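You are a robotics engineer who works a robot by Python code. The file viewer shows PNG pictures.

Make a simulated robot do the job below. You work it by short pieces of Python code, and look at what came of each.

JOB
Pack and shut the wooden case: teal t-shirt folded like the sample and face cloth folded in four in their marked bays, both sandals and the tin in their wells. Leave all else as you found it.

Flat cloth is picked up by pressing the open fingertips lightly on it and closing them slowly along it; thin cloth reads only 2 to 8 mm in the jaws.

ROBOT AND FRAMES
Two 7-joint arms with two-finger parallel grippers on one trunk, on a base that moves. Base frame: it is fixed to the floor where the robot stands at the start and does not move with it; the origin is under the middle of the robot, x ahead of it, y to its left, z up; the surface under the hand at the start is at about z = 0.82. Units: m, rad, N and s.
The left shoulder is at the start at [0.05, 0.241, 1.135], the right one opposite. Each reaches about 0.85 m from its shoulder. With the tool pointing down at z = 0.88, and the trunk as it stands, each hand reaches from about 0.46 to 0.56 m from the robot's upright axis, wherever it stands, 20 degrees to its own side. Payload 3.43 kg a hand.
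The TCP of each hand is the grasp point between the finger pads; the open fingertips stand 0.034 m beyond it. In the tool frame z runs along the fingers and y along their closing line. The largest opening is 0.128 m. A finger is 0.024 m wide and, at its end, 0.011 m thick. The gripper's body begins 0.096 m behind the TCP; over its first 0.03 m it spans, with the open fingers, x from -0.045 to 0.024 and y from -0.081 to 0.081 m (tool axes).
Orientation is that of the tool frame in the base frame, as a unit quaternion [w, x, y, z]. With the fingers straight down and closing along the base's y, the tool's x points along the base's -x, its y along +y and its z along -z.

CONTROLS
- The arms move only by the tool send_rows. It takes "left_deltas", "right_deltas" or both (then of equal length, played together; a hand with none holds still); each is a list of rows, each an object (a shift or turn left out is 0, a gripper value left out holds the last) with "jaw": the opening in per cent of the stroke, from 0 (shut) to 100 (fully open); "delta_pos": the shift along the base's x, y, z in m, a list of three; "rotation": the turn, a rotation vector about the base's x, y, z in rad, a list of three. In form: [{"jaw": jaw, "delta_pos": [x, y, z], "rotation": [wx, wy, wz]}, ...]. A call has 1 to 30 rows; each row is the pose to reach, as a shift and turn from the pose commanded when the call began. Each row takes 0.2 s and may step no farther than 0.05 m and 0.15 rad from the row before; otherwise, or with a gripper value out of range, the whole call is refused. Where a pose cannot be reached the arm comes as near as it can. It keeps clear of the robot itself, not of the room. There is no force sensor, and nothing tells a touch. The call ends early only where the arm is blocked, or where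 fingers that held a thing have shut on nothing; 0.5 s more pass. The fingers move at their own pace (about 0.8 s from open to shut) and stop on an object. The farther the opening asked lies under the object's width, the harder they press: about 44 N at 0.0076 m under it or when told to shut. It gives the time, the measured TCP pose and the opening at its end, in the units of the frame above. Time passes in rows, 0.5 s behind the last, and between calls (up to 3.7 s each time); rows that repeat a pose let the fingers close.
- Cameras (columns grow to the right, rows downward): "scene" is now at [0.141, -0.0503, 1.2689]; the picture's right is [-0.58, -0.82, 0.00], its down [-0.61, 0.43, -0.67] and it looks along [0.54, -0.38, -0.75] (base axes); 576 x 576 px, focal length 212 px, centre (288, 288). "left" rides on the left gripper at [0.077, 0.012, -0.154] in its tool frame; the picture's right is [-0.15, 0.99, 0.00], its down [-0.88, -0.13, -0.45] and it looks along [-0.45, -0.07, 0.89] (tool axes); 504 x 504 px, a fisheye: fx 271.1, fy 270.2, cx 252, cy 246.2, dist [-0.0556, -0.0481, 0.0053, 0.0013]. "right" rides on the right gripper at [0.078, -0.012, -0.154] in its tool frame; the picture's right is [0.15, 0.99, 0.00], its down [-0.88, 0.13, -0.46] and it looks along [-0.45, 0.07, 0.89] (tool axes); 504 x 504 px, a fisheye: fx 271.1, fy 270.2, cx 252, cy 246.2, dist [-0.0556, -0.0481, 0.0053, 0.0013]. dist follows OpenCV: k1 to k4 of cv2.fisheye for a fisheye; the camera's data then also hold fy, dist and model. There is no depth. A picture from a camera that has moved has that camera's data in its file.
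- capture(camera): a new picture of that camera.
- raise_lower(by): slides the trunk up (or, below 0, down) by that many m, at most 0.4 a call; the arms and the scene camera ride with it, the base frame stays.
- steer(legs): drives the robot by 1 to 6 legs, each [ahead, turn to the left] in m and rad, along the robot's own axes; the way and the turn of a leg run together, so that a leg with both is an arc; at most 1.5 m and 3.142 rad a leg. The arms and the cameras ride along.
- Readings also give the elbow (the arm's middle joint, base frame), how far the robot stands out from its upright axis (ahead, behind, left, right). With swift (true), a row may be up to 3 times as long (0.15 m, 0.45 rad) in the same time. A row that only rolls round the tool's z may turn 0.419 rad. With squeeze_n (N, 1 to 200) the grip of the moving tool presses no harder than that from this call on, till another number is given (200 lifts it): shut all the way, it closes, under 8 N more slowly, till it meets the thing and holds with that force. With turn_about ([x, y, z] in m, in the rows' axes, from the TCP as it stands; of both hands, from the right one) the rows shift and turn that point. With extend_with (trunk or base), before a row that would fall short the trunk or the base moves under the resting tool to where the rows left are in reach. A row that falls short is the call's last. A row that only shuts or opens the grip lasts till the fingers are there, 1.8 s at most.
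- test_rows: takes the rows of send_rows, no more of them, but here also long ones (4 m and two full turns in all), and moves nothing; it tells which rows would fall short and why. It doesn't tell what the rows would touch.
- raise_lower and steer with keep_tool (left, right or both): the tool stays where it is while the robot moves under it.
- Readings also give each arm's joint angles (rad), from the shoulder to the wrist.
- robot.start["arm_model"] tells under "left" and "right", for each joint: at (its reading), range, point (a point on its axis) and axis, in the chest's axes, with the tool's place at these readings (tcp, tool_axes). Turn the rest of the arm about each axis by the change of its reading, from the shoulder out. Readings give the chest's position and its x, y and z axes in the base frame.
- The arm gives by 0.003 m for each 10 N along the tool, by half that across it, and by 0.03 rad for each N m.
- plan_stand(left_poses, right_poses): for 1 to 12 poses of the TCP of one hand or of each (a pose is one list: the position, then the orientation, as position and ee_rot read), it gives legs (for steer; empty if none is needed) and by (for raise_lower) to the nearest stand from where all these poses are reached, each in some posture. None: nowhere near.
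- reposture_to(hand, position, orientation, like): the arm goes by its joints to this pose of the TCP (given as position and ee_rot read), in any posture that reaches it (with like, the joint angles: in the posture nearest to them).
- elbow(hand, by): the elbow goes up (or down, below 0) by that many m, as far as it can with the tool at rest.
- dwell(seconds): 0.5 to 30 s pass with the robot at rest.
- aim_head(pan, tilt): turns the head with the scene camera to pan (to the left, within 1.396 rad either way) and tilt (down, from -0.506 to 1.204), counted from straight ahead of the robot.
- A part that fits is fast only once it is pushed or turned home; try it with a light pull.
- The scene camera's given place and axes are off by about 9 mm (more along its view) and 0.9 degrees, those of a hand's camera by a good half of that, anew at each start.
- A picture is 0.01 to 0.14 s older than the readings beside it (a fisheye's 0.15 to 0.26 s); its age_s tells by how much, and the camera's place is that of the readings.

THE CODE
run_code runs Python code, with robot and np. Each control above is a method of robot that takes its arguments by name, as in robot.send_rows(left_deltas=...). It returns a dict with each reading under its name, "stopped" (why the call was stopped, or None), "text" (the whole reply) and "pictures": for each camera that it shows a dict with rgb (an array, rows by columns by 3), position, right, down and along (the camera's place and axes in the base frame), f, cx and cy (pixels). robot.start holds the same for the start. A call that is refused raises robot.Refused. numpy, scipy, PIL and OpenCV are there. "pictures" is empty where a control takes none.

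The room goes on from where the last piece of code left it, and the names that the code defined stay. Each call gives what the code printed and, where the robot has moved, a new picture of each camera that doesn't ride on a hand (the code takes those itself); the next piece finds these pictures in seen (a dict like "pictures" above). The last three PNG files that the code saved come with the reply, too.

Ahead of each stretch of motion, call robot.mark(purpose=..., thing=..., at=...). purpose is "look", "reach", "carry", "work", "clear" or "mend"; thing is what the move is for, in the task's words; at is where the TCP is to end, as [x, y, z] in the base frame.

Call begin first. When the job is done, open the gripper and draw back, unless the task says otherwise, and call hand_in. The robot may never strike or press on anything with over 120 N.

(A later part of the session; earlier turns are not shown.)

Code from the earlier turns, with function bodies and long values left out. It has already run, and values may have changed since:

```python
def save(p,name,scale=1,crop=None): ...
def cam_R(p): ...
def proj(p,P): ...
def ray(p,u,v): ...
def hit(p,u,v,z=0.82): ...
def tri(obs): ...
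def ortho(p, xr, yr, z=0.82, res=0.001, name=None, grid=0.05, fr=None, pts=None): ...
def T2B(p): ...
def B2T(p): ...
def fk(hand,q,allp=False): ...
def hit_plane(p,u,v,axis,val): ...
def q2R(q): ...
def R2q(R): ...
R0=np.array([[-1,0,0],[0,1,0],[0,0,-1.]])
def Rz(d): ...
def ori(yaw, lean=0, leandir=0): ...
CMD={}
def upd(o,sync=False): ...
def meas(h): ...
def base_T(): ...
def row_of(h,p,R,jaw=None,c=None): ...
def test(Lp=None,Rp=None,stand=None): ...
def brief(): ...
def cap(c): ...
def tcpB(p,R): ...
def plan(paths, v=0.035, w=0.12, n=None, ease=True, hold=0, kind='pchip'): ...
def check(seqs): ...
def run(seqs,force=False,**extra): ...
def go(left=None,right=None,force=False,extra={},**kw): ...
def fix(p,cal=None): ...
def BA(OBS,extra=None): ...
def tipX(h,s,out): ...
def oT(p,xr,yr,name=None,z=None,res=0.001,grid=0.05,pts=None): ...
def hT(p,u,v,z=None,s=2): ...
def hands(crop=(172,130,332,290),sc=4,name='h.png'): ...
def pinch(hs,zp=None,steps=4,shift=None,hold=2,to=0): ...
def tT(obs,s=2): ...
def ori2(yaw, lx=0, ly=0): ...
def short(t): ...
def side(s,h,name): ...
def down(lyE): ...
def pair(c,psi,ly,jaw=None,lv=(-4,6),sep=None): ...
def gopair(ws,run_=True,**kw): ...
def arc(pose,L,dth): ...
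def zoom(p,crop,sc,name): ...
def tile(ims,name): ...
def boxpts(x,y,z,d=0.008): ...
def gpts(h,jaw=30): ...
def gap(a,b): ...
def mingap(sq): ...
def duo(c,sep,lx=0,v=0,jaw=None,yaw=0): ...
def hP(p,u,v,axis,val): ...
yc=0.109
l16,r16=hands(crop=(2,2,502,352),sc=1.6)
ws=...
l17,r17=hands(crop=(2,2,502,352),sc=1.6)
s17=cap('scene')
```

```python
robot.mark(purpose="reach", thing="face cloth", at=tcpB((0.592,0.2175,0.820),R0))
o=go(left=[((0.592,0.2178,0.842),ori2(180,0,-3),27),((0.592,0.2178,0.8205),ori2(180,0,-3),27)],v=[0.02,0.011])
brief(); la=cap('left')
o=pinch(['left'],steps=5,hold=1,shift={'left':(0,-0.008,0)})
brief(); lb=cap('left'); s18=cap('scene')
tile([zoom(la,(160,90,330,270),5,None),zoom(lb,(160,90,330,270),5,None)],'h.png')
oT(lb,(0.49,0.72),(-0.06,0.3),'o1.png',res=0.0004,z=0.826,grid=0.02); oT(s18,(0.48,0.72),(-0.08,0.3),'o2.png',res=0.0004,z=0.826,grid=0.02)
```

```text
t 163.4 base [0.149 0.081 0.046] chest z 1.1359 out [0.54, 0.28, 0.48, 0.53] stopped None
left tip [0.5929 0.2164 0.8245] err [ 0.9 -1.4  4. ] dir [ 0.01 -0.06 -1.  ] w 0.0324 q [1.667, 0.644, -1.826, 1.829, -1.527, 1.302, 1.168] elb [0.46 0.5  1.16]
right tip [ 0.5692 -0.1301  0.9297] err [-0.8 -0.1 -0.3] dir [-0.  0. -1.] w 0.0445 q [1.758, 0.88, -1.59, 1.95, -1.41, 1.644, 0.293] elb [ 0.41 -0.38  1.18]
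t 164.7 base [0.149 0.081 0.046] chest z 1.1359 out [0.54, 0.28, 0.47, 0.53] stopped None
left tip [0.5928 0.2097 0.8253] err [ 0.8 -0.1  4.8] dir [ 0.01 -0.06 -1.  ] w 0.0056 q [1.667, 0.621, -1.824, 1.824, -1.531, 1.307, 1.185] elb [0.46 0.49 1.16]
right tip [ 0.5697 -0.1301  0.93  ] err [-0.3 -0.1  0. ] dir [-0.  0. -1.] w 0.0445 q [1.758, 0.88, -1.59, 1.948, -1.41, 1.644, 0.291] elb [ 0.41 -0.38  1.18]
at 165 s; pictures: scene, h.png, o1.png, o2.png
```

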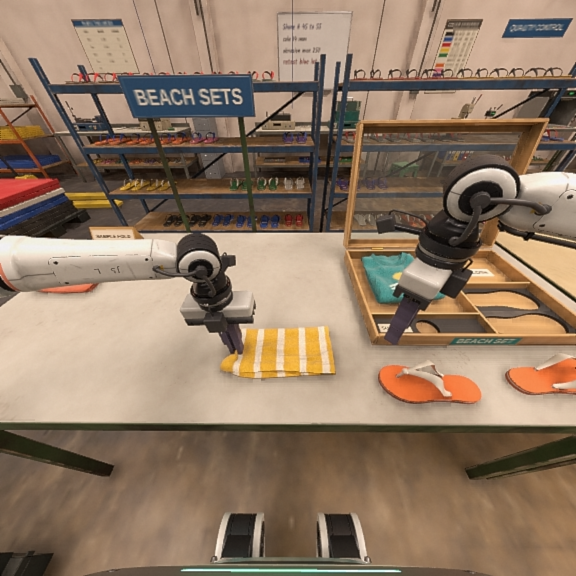

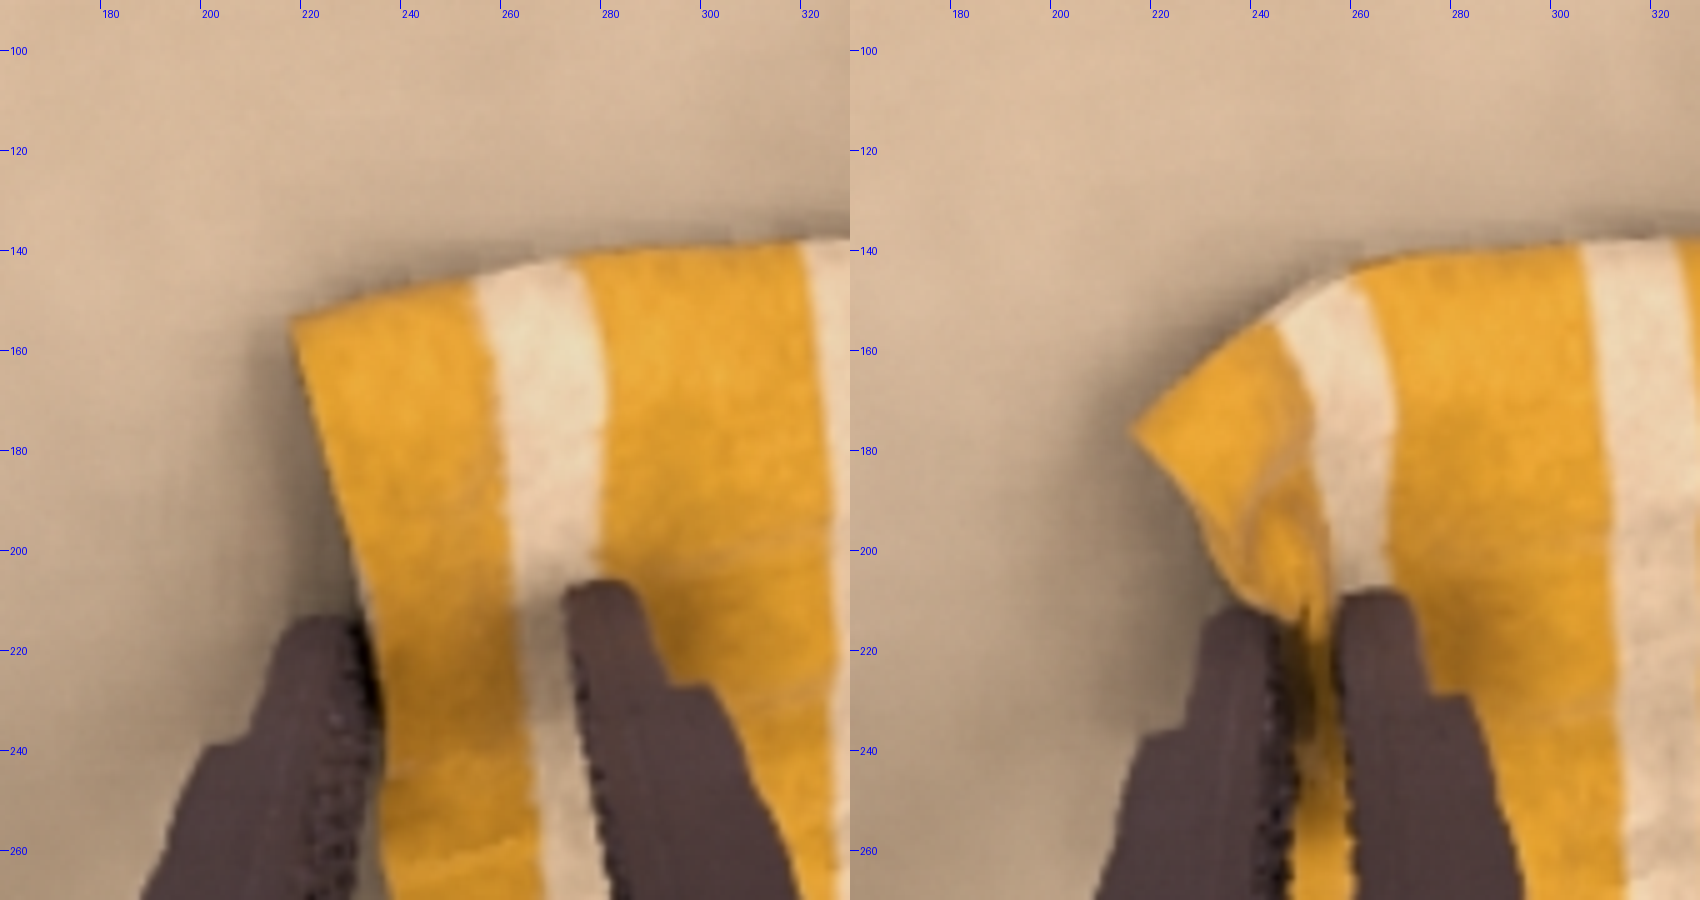

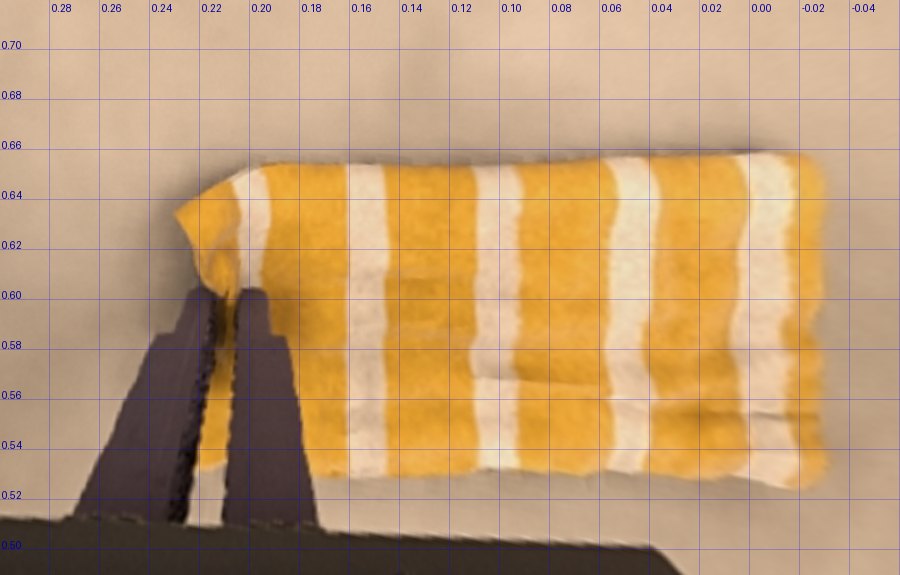

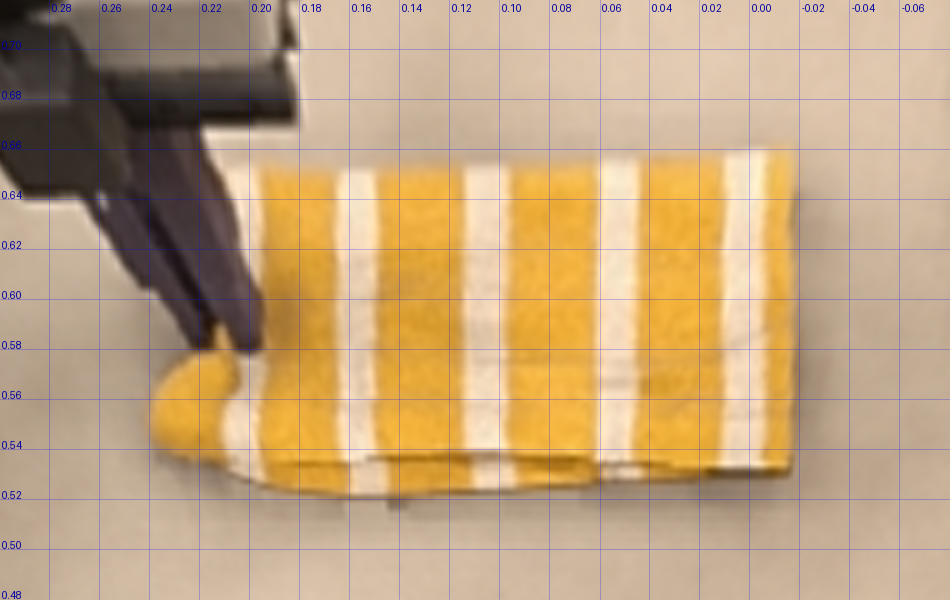

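```python
Lp=[((0.592,0.195,0.852),ori2(180,0,-2)),((0.592,0.155,0.895),ori2(180,0,0)),((0.593,0.11,0.917),ori2(180,0,3)),((0.594,0.058,0.89),ori2(180,0,8)),((0.595,0.014,0.843),ori2(180,0,13))]
Rp=[((0.575,-0.15,0.93),ori(-142)),((0.58,-0.18,0.93),ori(-152)),((0.585,-0.21,0.93),ori(-162)),((0.59,-0.235,0.93),ori(-172)),((0.59,-0.245,0.93),ori(-180))]
sq=plan({'left':Lp,'right':Rp},v=[0.016,0.022,0.022,0.022,0.018],kind='cubic'); print(mingap(sq))
robot.mark(purpose="work", thing="face cloth", at=tcpB(*Lp[-1]))
o=run(sq); brief(); lb=cap('left'); s18=cap('scene')
tile([zoom(lb,(130,70,350,280),4,None),zoom(s18,(265,300,365,400),8,None)],'h.png')
oT(lb,(0.49,0.72),(-0.08,0.2),'o1.png',res=0.0004,z=0.828,grid=0.02)
```

```text
0.07056357291661437
t 168.2 base [0.149 0.081 0.046] chest z 1.1357 out [0.54, 0.28, 0.3, 0.57] stopped None
left tip [0.5949 0.0144 0.8429] err [-0.1  0.4 -0.1] dir [-0.    0.22 -0.98] w 0.0045 q [1.684, -0.237, -1.84, 1.098, -1.393, 1.576, 1.3] elb [0.5  0.23 1.16]
right tip [ 0.59   -0.2452  0.9304] err [-0.  -0.2  0.4] dir [ 0.  0. -1.] w 0.0445 q [1.754, 1.117, -1.593, 1.834, -1.457, 1.686, 0.724] elb [ 0.35 -0.43  1.16]
at 168 s; pictures: scene, h.png, o1.png
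```

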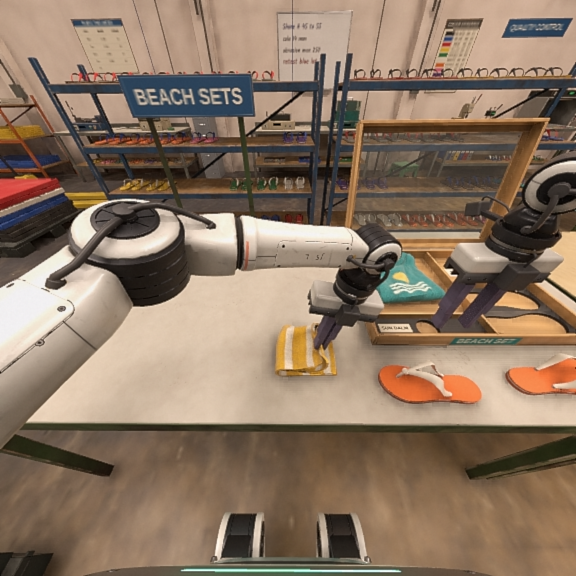

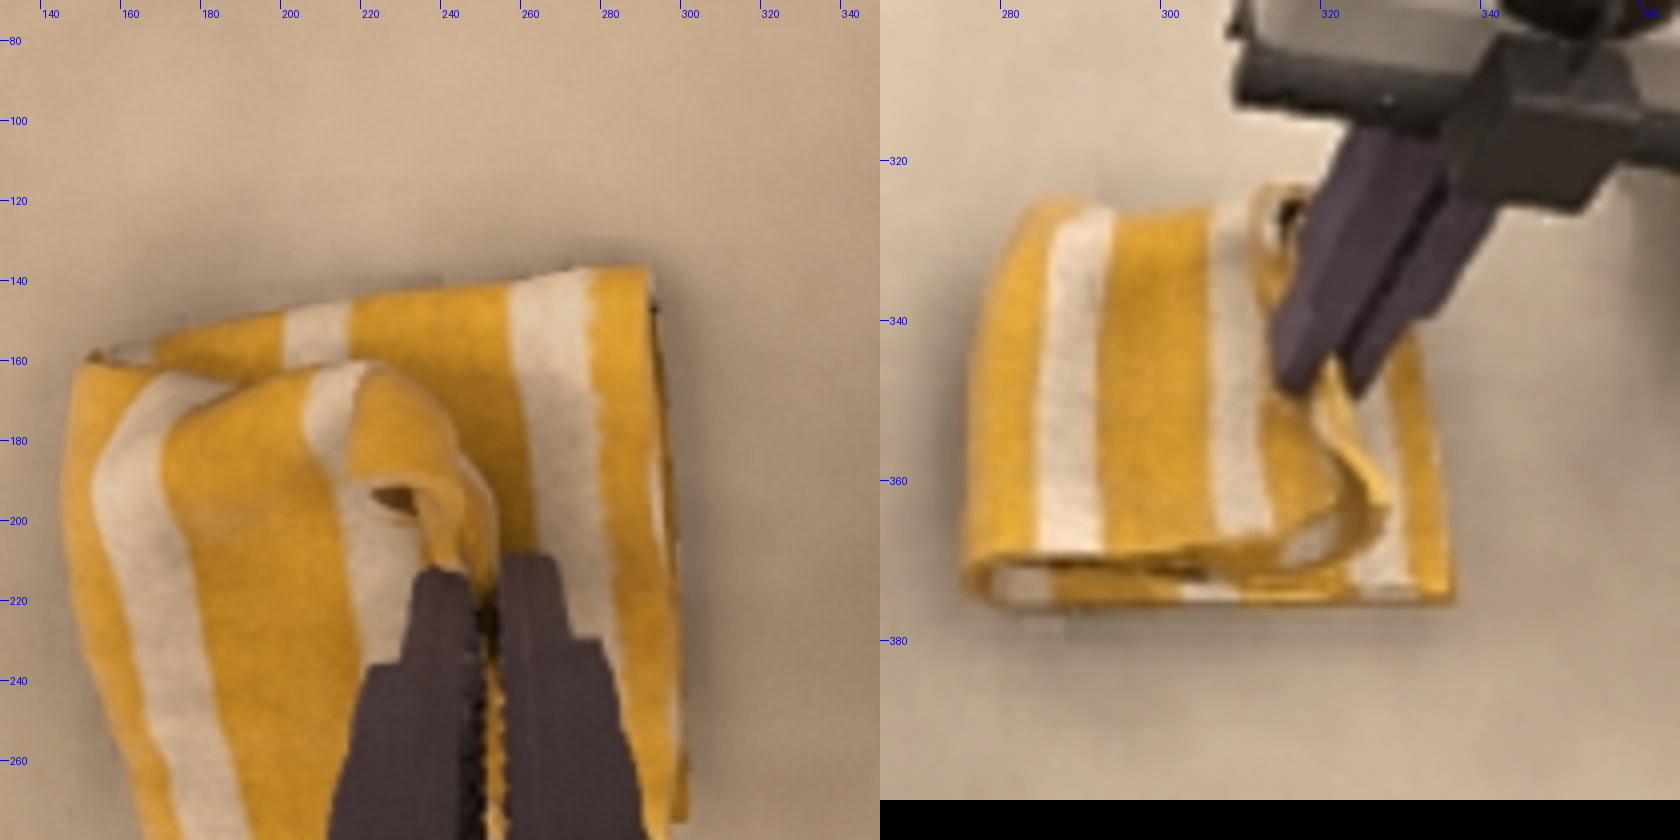

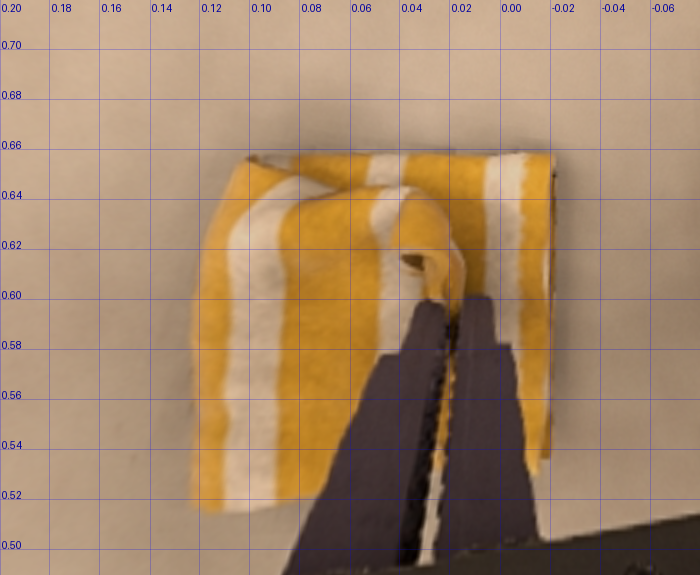

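```python
robot.mark(purpose="clear", thing="face cloth", at=tcpB((0.60,-0.01,0.885),R0))
o=go(left=[((0.597,0.011,0.842),ori2(180,0,12),0),((0.599,0.009,0.841),ori2(180,0,8),40),((0.603,-0.035,0.840),ori2(180,0,-1),40),((0.60,-0.015,0.885),ori2(180,0,-2),40)],v=[0.008,0.008,0.014,0.02])
brief(); lb=cap('left'); s18=cap('scene')
tile([zoom(lb,(100,70,320,280),4,None),zoom(s18,(265,300,365,400),8,None)],'h.png')
oT(lb,(0.49,0.72),(-0.08,0.2),'o1.png',res=0.0004,z=0.832,grid=0.02)
```

```text
t 170.6 base [0.149 0.081 0.046] chest z 1.1357 out [0.55, 0.28, 0.3, 0.57] stopped None
left tip [ 0.6007 -0.015   0.8857] err [0.7 0.  0.7] dir [ 0.   -0.03 -1.  ] w 0.051 q [1.723, -0.086, -1.709, 1.246, -1.37, 1.445, 1.309] elb [0.5  0.28 1.18]
right tip [ 0.5901 -0.2453  0.9301] err [ 0.1 -0.3  0.1] dir [ 0.  0. -1.] w 0.0445 q [1.754, 1.117, -1.595, 1.833, -1.457, 1.686, 0.723] elb [ 0.35 -0.43  1.16]
at 171 s; pictures: scene, h.png, o1.png
```

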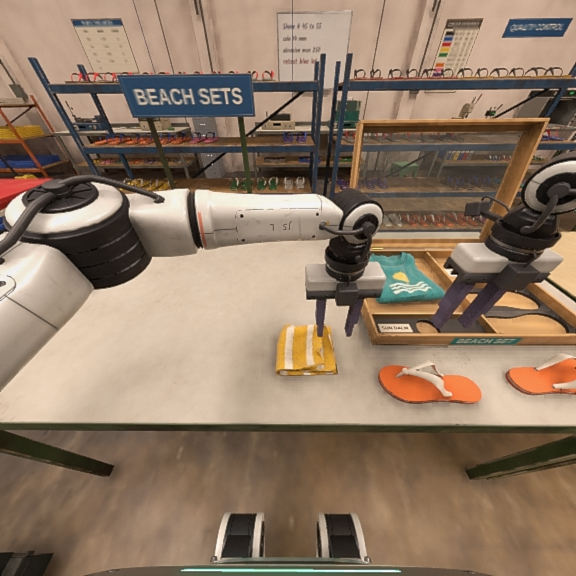

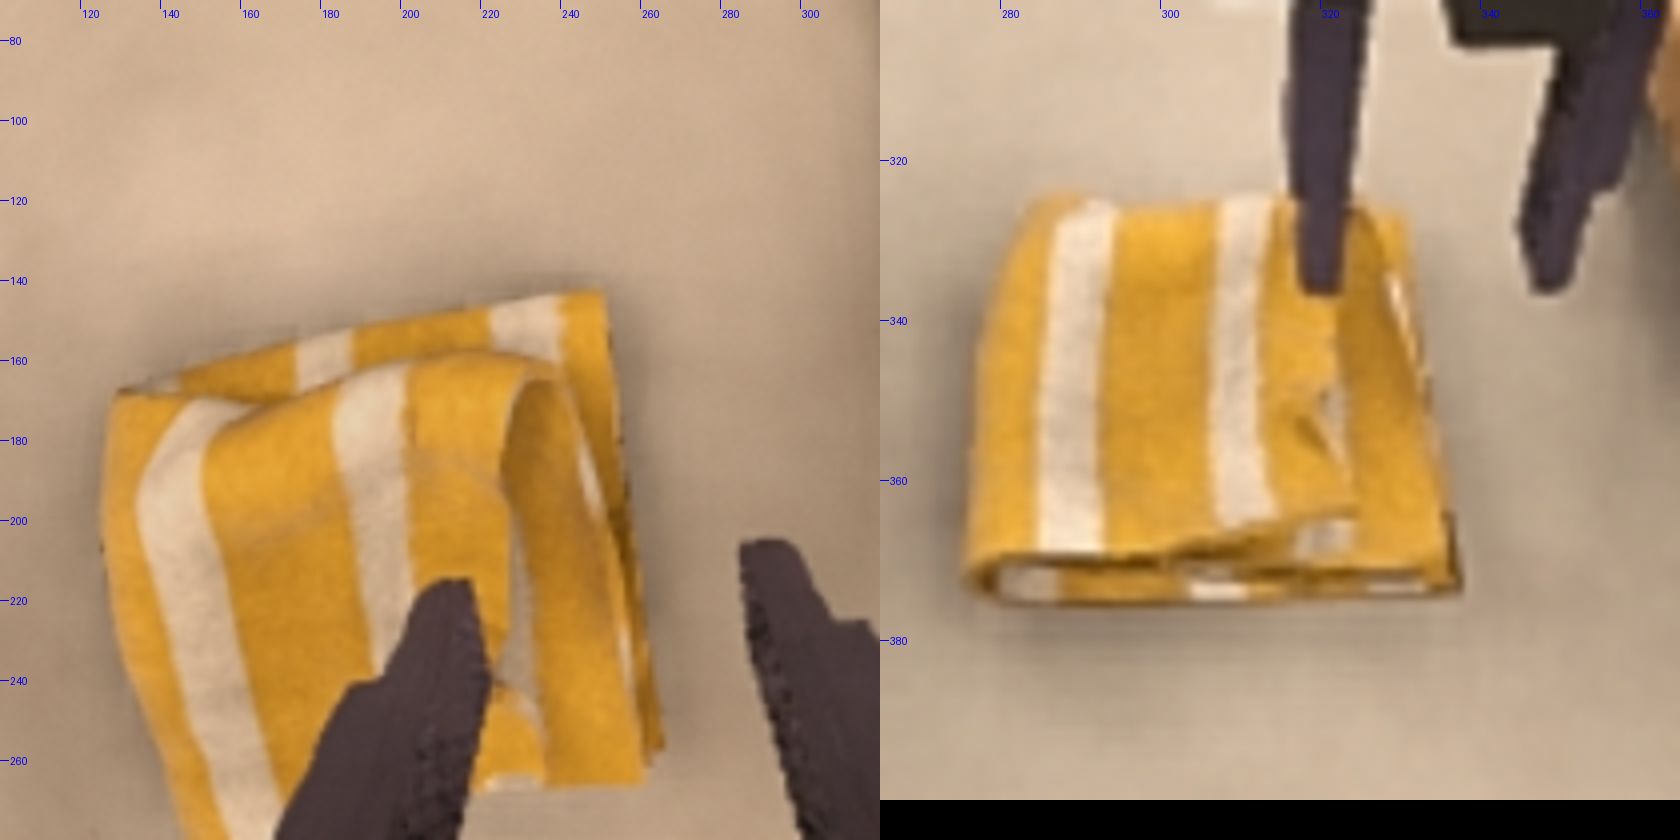

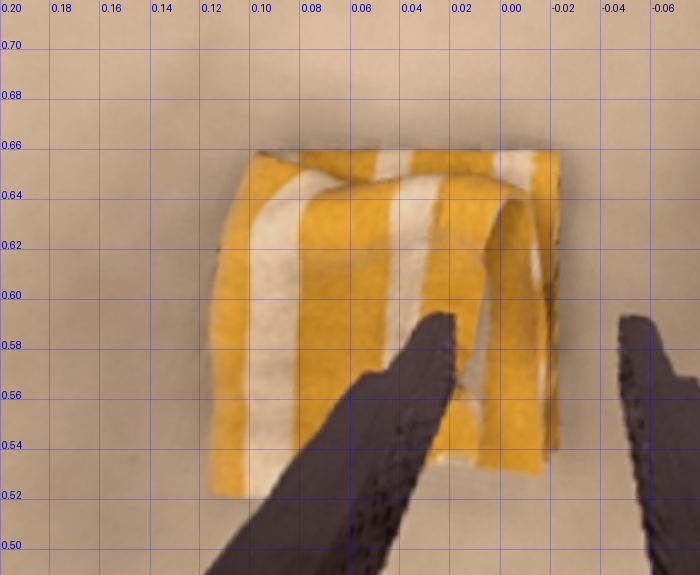

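```python
robot.mark(purpose="reach", thing="face cloth", at=tcpB((0.595,0.016,0.826),R0))
Lp=[((0.59,0.10,0.92),ori(175),40),((0.56,0.24,0.96),ori(160),50),((0.55,0.29,0.975),ori(150),55),((0.55,0.29,0.975),None),((0.55,0.29,0.975),None),((0.55,0.29,0.975),None)]
Rp=[((0.59,-0.19,0.925),ori(-180),39),((0.594,0.0,0.895),ori(-180),39),((0.595,0.058,0.866),ori(-180),39),((0.595,0.052,0.846),ori(-180),39),((0.595,0.018,0.838),ori(-180),39),((0.595,0.0165,0.824),ori(-180),39)]
sq=plan({'left':Lp,'right':Rp},v=[0.035,0.035,0.025,0.014,0.013,0.008]); print(mingap(sq))
o=run(sq); brief(); rb=cap('right'); s18=cap('scene')
tile([zoom(rb,(100,70,320,280),4,None),zoom(s18,(265,300,365,400),8,None)],'h.png')
```

```text
0.07501887631284819
t 174.7 base [0.149 0.081 0.046] chest z 1.1353 out [0.54, 0.28, 0.53, 0.41] stopped None
left tip [0.5497 0.2902 0.975 ] err [-0.3  0.2  0. ] dir [ 0. -0. -1.] w 0.0701 q [1.904, 0.873, -1.607, 1.981, -1.288, 1.686, 0.597] elb [0.4  0.55 1.2 ]
right tip [0.5954 0.0173 0.8305] err [0.4 0.8 6.5] dir [ 0.01  0.01 -1.  ] w 0.0493 q [1.588, 0.417, -1.703, 1.707, -1.576, 1.436, 1.29] elb [ 0.49 -0.26  1.14]
at 175 s; pictures: scene, h.png
```

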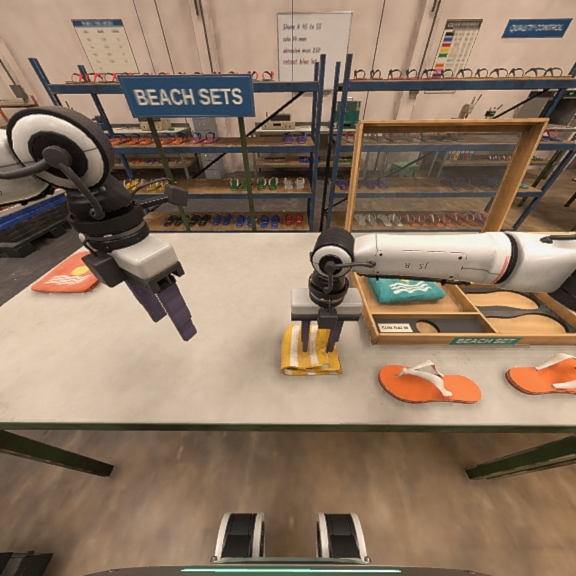

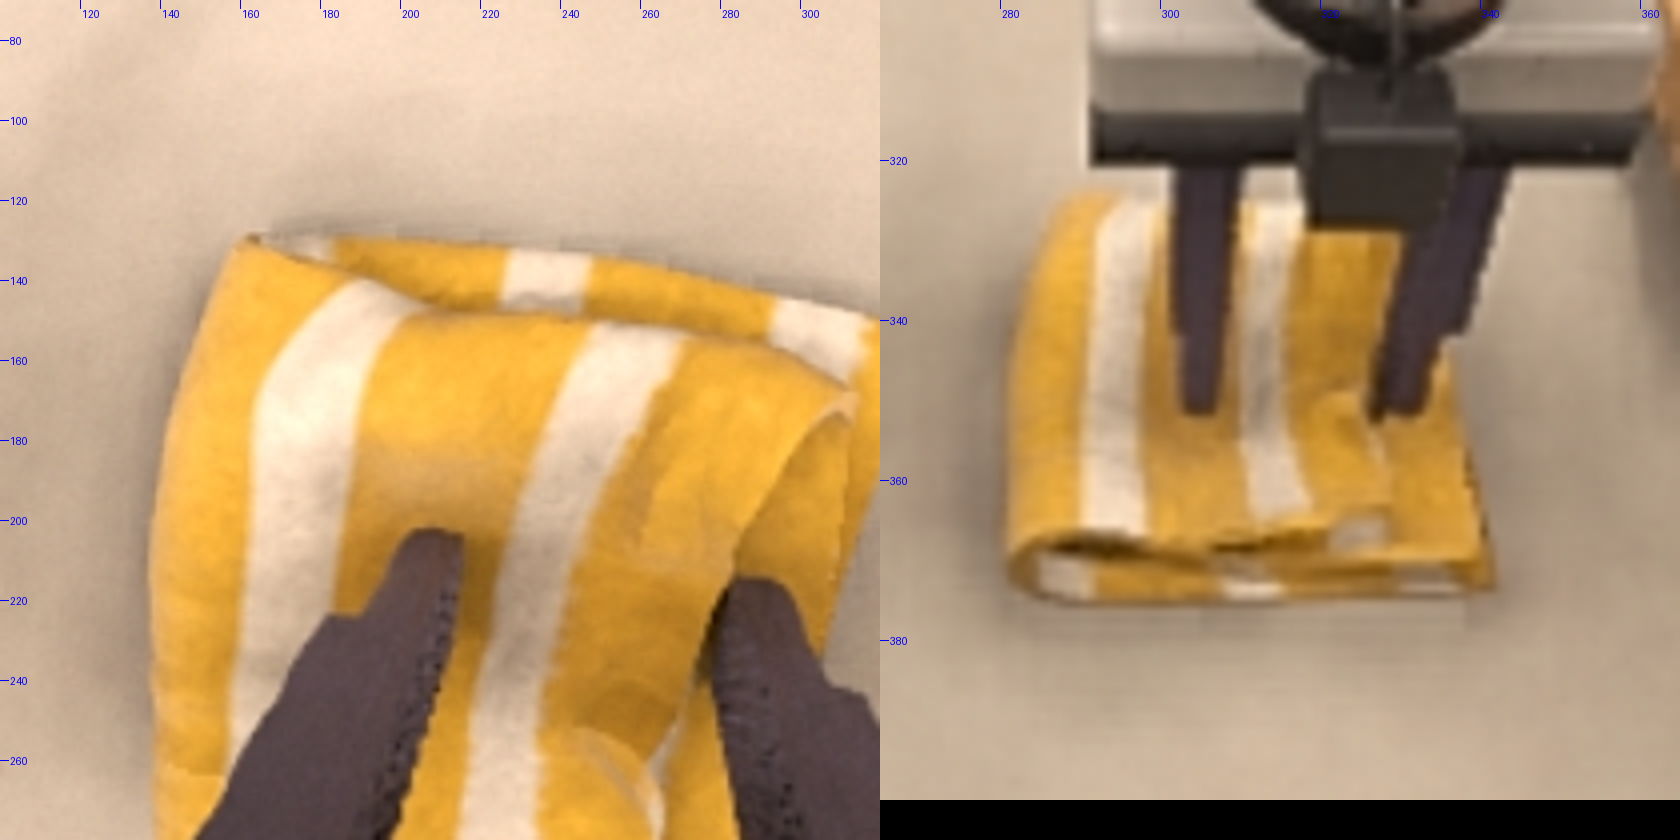

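```python
robot.mark(purpose="work", thing="face cloth", at=tcpB((0.592,0.028,0.824),R0))
o=go(right=[((0.594,0.018,0.856),None,39),((0.592,0.047,0.857),None,39),((0.592,0.045,0.843),None,39),((0.592,0.029,0.832),None,39),((0.592,0.028,0.824),None,39)],v=[0.016,0.016,0.012,0.01,0.006],hold=2)
brief(); ra=cap('right'); sa=cap('scene')
o=go(right=[((0.592,0.029,0.852),None,39),((0.592,0.075,0.878),None,39)],v=[0.015,0.022])
brief(); rb=cap('right'); s18=cap('scene')
tile([zoom(ra,(100,70,320,280),4,None),zoom(sa,(265,300,365,400),8,None)],'h0.png')
tile([zoom(rb,(160,90,380,300),4,None),zoom(s18,(265,300,365,400),8,None)],'h.png')
oT(rb,(0.49,0.72),(-0.08,0.2),'o1.png',res=0.0004,z=0.832,grid=0.02)
```

```text
t 177.2 base [0.149 0.081 0.046] chest z 1.138 out [0.54, 0.28, 0.53, 0.4] stopped None
left tip [0.5495 0.2904 0.9748] err [-0.5  0.4 -0.2] dir [ 0. -0. -1.] w 0.0701 q [1.899, 0.874, -1.609, 1.984, -1.293, 1.681, 0.597] elb [0.4  0.55 1.21]
right tip [0.5928 0.0302 0.8313] err [0.8 2.2 7.3] dir [ 0.01  0.01 -1.  ] w 0.0493 q [1.59, 0.38, -1.71, 1.695, -1.574, 1.429, 1.312] elb [ 0.5  -0.25  1.14]
t 178.9 base [0.149 0.081 0.046] chest z 1.1379 out [0.54, 0.28, 0.53, 0.35] stopped None
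left tip [0.5504 0.29   0.9753] err [ 0.4 -0.   0.3] dir [ 0.  0. -1.] w 0.0701 q [1.901, 0.873, -1.609, 1.984, -1.292, 1.682, 0.597] elb [0.4  0.55 1.21]
right tip [0.5915 0.0753 0.8778] err [-0.5  0.3 -0.2] dir [ 0. -0. -1.] w 0.0495 q [1.658, 0.241, -1.646, 1.595, -1.489, 1.517, 1.349] elb [ 0.51 -0.21  1.16]
at 179 s; pictures: scene, h0.png, h.png, o1.png
```

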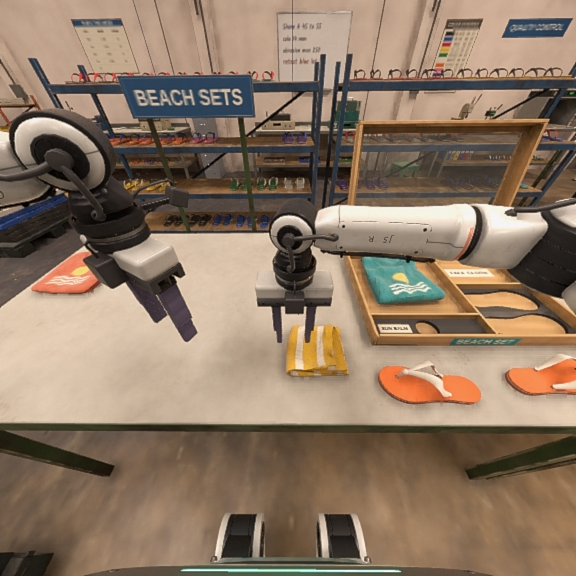

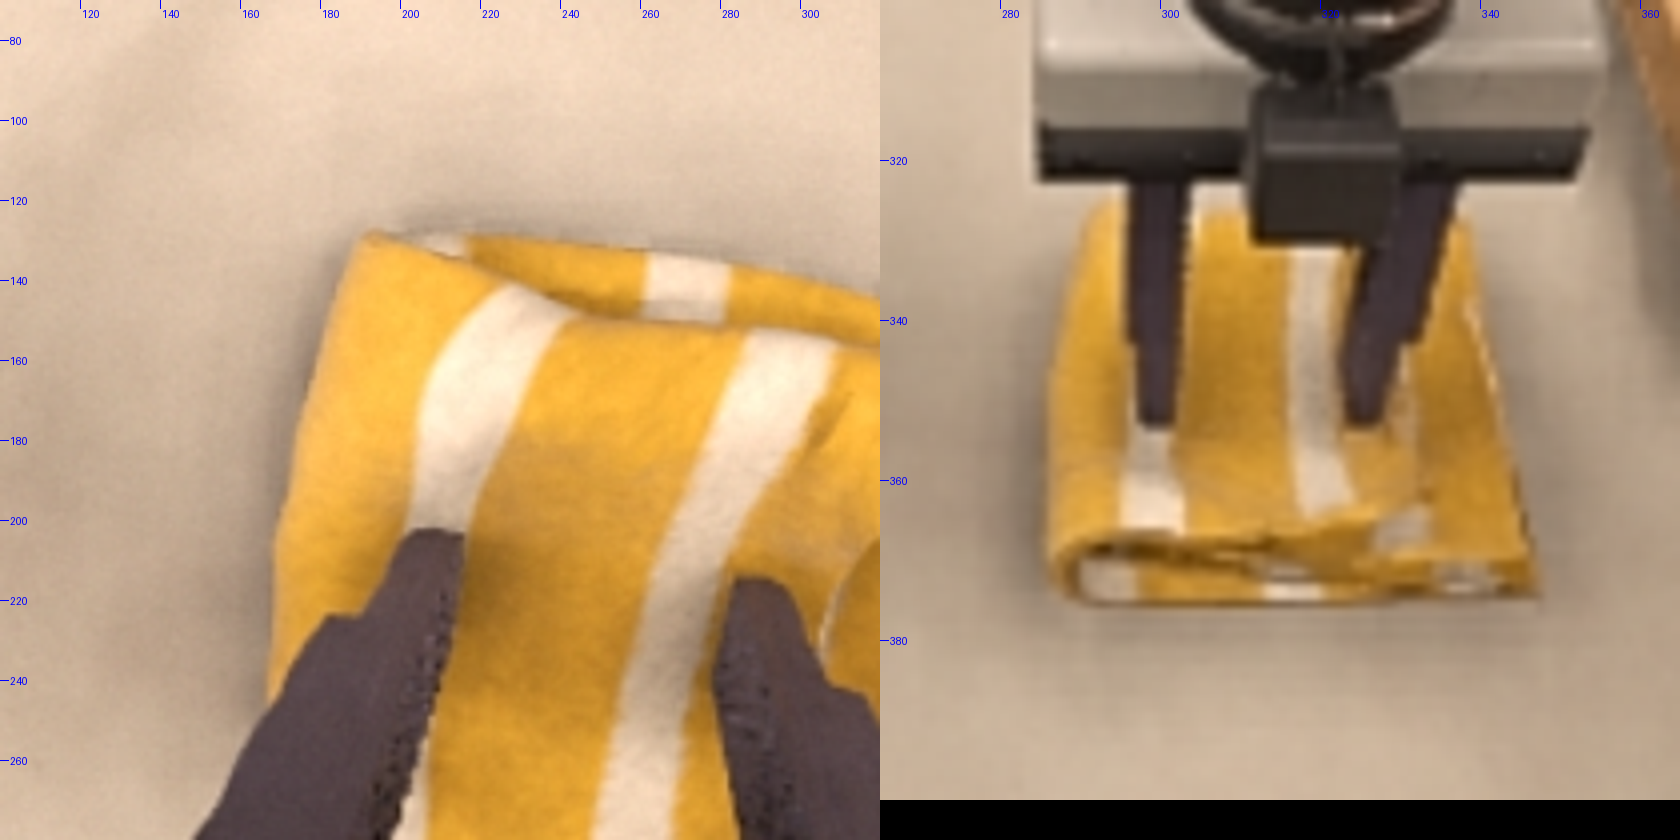

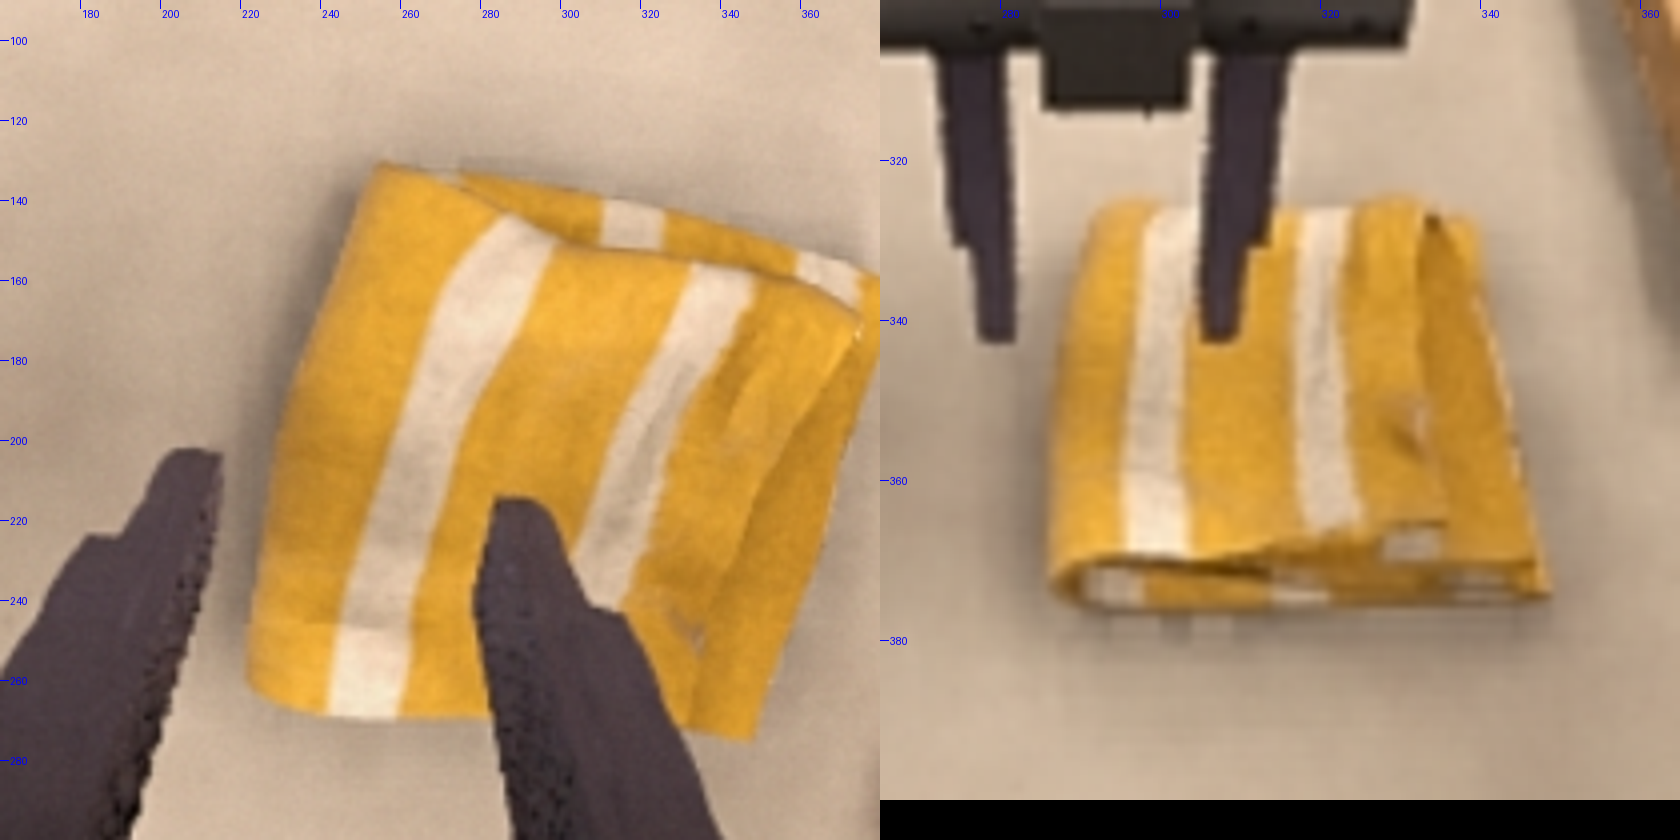

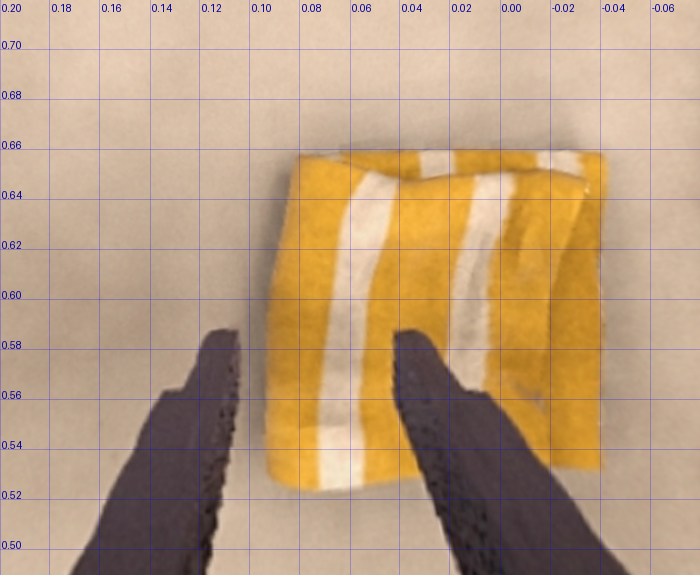

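```python
robot.mark(purpose="reach", thing="face cloth", at=tcpB((0.592,0.073,0.824),R0))
o=go(right=[((0.592,0.076,0.852),ori2(-180,0,-9),35),((0.592,0.0735,0.824),ori2(-180,0,-9),35)],v=[0.018,0.011])
brief(); ra=cap('right')
p,R=CMD['right']; sq={'right':[(p+[0,-0.008*i/6,0.001*i/6],R,35*(1-i/6)) for i in range(1,7)]}; sq['right']+=[sq['right'][-1]]*2
o=run(sq,force=True,squeeze_n=20)
brief(); rb=cap('right'); s18=cap('scene')
tile([zoom(ra,(170,90,390,300),4,None),zoom(rb,(170,90,390,300),4,None)],'h0.png')
zoom(s18,(265,300,365,400),8,'h.png')
```

```text
t 180.4 base [0.149 0.081 0.046] chest z 1.138 out [0.54, 0.28, 0.53, 0.31] stopped None
left tip [0.5499 0.2901 0.9753] err [-0.1  0.1  0.3] dir [ 0. -0. -1.] w 0.0701 q [1.901, 0.873, -1.609, 1.984, -1.293, 1.682, 0.597] elb [0.4  0.55 1.21]
right tip [0.592  0.0744 0.8272] err [0.  0.9 3.2] dir [-0.   -0.16 -0.99] w 0.0464 q [1.604, 0.099, -1.752, 1.468, -1.552, 1.55, 1.365] elb [ 0.51 -0.17  1.14]
t 183.3 base [0.149 0.081 0.046] chest z 1.1379 out [0.54, 0.28, 0.53, 0.32] stopped None
left tip [0.5498 0.2901 0.9754] err [-0.2  0.1  0.4] dir [ 0. -0. -1.] w 0.0701 q [1.901, 0.873, -1.609, 1.984, -1.292, 1.682, 0.597] elb [0.4  0.55 1.21]
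right tip [0.5925 0.0652 0.8295] err [ 0.5 -0.3  4.5] dir [-0.   -0.16 -0.99] w 0.0124 q [1.609, 0.124, -1.752, 1.487, -1.55, 1.557, 1.365] elb [ 0.51 -0.18  1.15]
at 183 s; pictures: scene, h0.png, h.png
```

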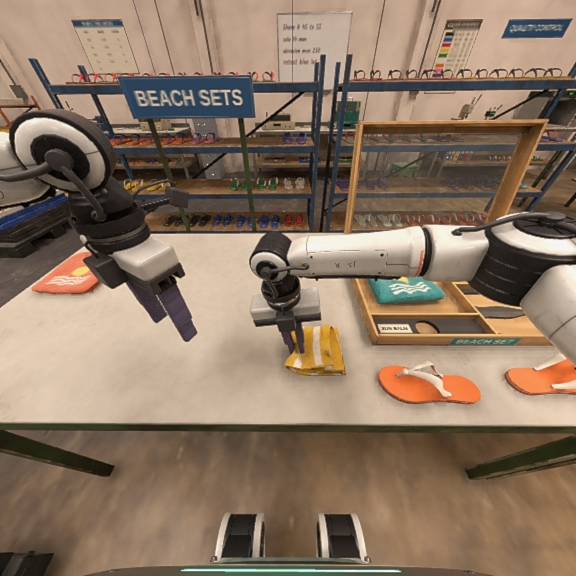

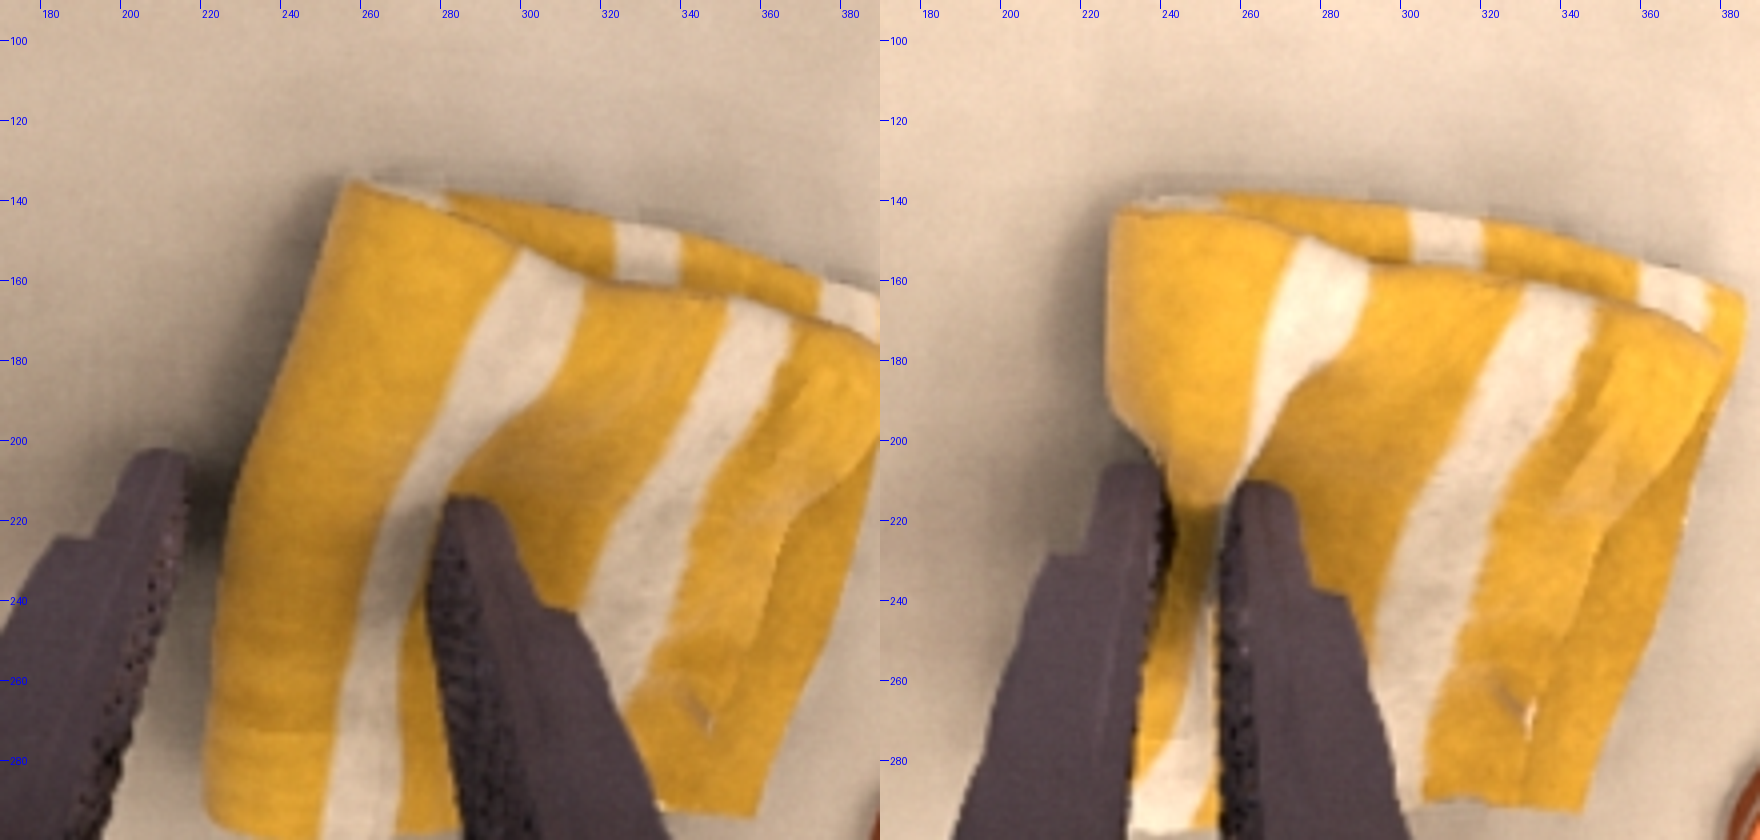

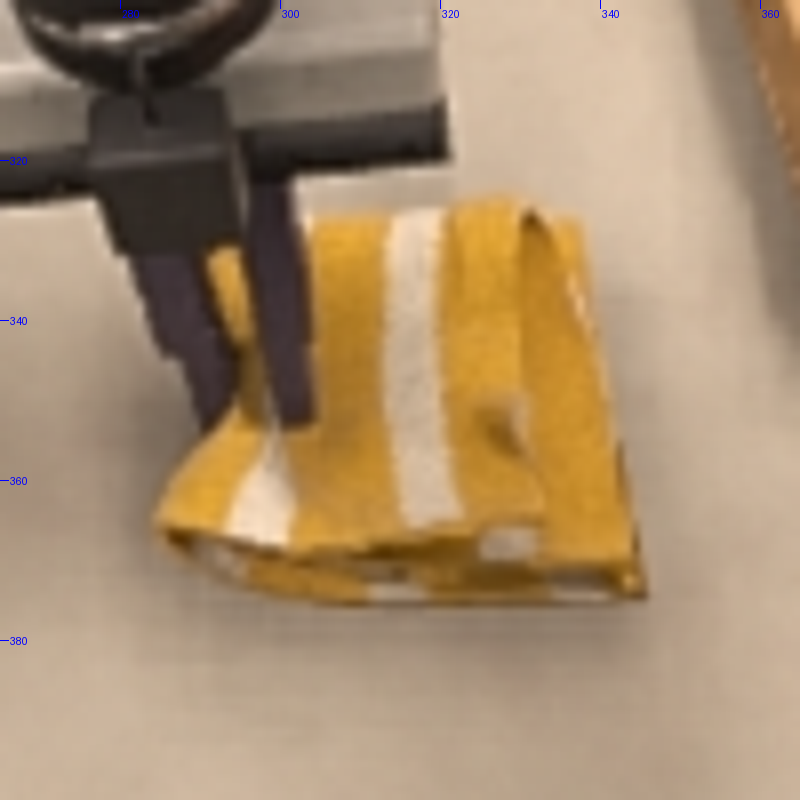

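```python
robot.mark(purpose="carry", thing="face cloth", at=tcpB((0.64,-0.53,1.02),R0))
o=go(right=[((0.592,0.05,0.865),ori2(-180,0,-9)),((0.595,0.01,0.94),ori2(-170,4,-9)),((0.62,-0.03,1.0),ori2(-130,14,-4)),((0.64,-0.05,1.02),ori2(-90,25,0))],
     left=[((0.55,0.29,0.975),None),((0.55,0.29,0.975),ori(145)),((0.55,0.285,0.98),ori(130)),((0.55,0.28,0.985),ori(115),70)],v=[0.018,0.03,0.03,0.03],kind='cubic')
brief(); sa=cap('scene'); ra=cap('right')
tile([zoom(ra,(150,90,370,300),4,None),zoom(sa,(290,220,410,340),7,None)],'h0.png')
```

```text
t 187.5 base [0.149 0.081 0.046] chest z 1.1359 out [0.5, 0.28, 0.52, 0.48] stopped None
left tip [0.5506 0.28   0.9856] err [ 0.6 -0.   0.6] dir [ 0. -0. -1.] w 0.09 q [1.883, 0.84, -1.55, 1.963, -1.279, 1.721, 0.014] elb [0.41 0.54 1.2 ]
right tip [ 0.6402 -0.0501  1.0202] err [ 0.2 -0.1  0.2] dir [ 0.42  0.   -0.91] w 0.0095 q [1.902, 0.674, -1.518, 1.99, -1.649, 1.593, -0.251] elb [ 0.44 -0.34  1.22]
at 189 s; pictures: scene, h0.png
```

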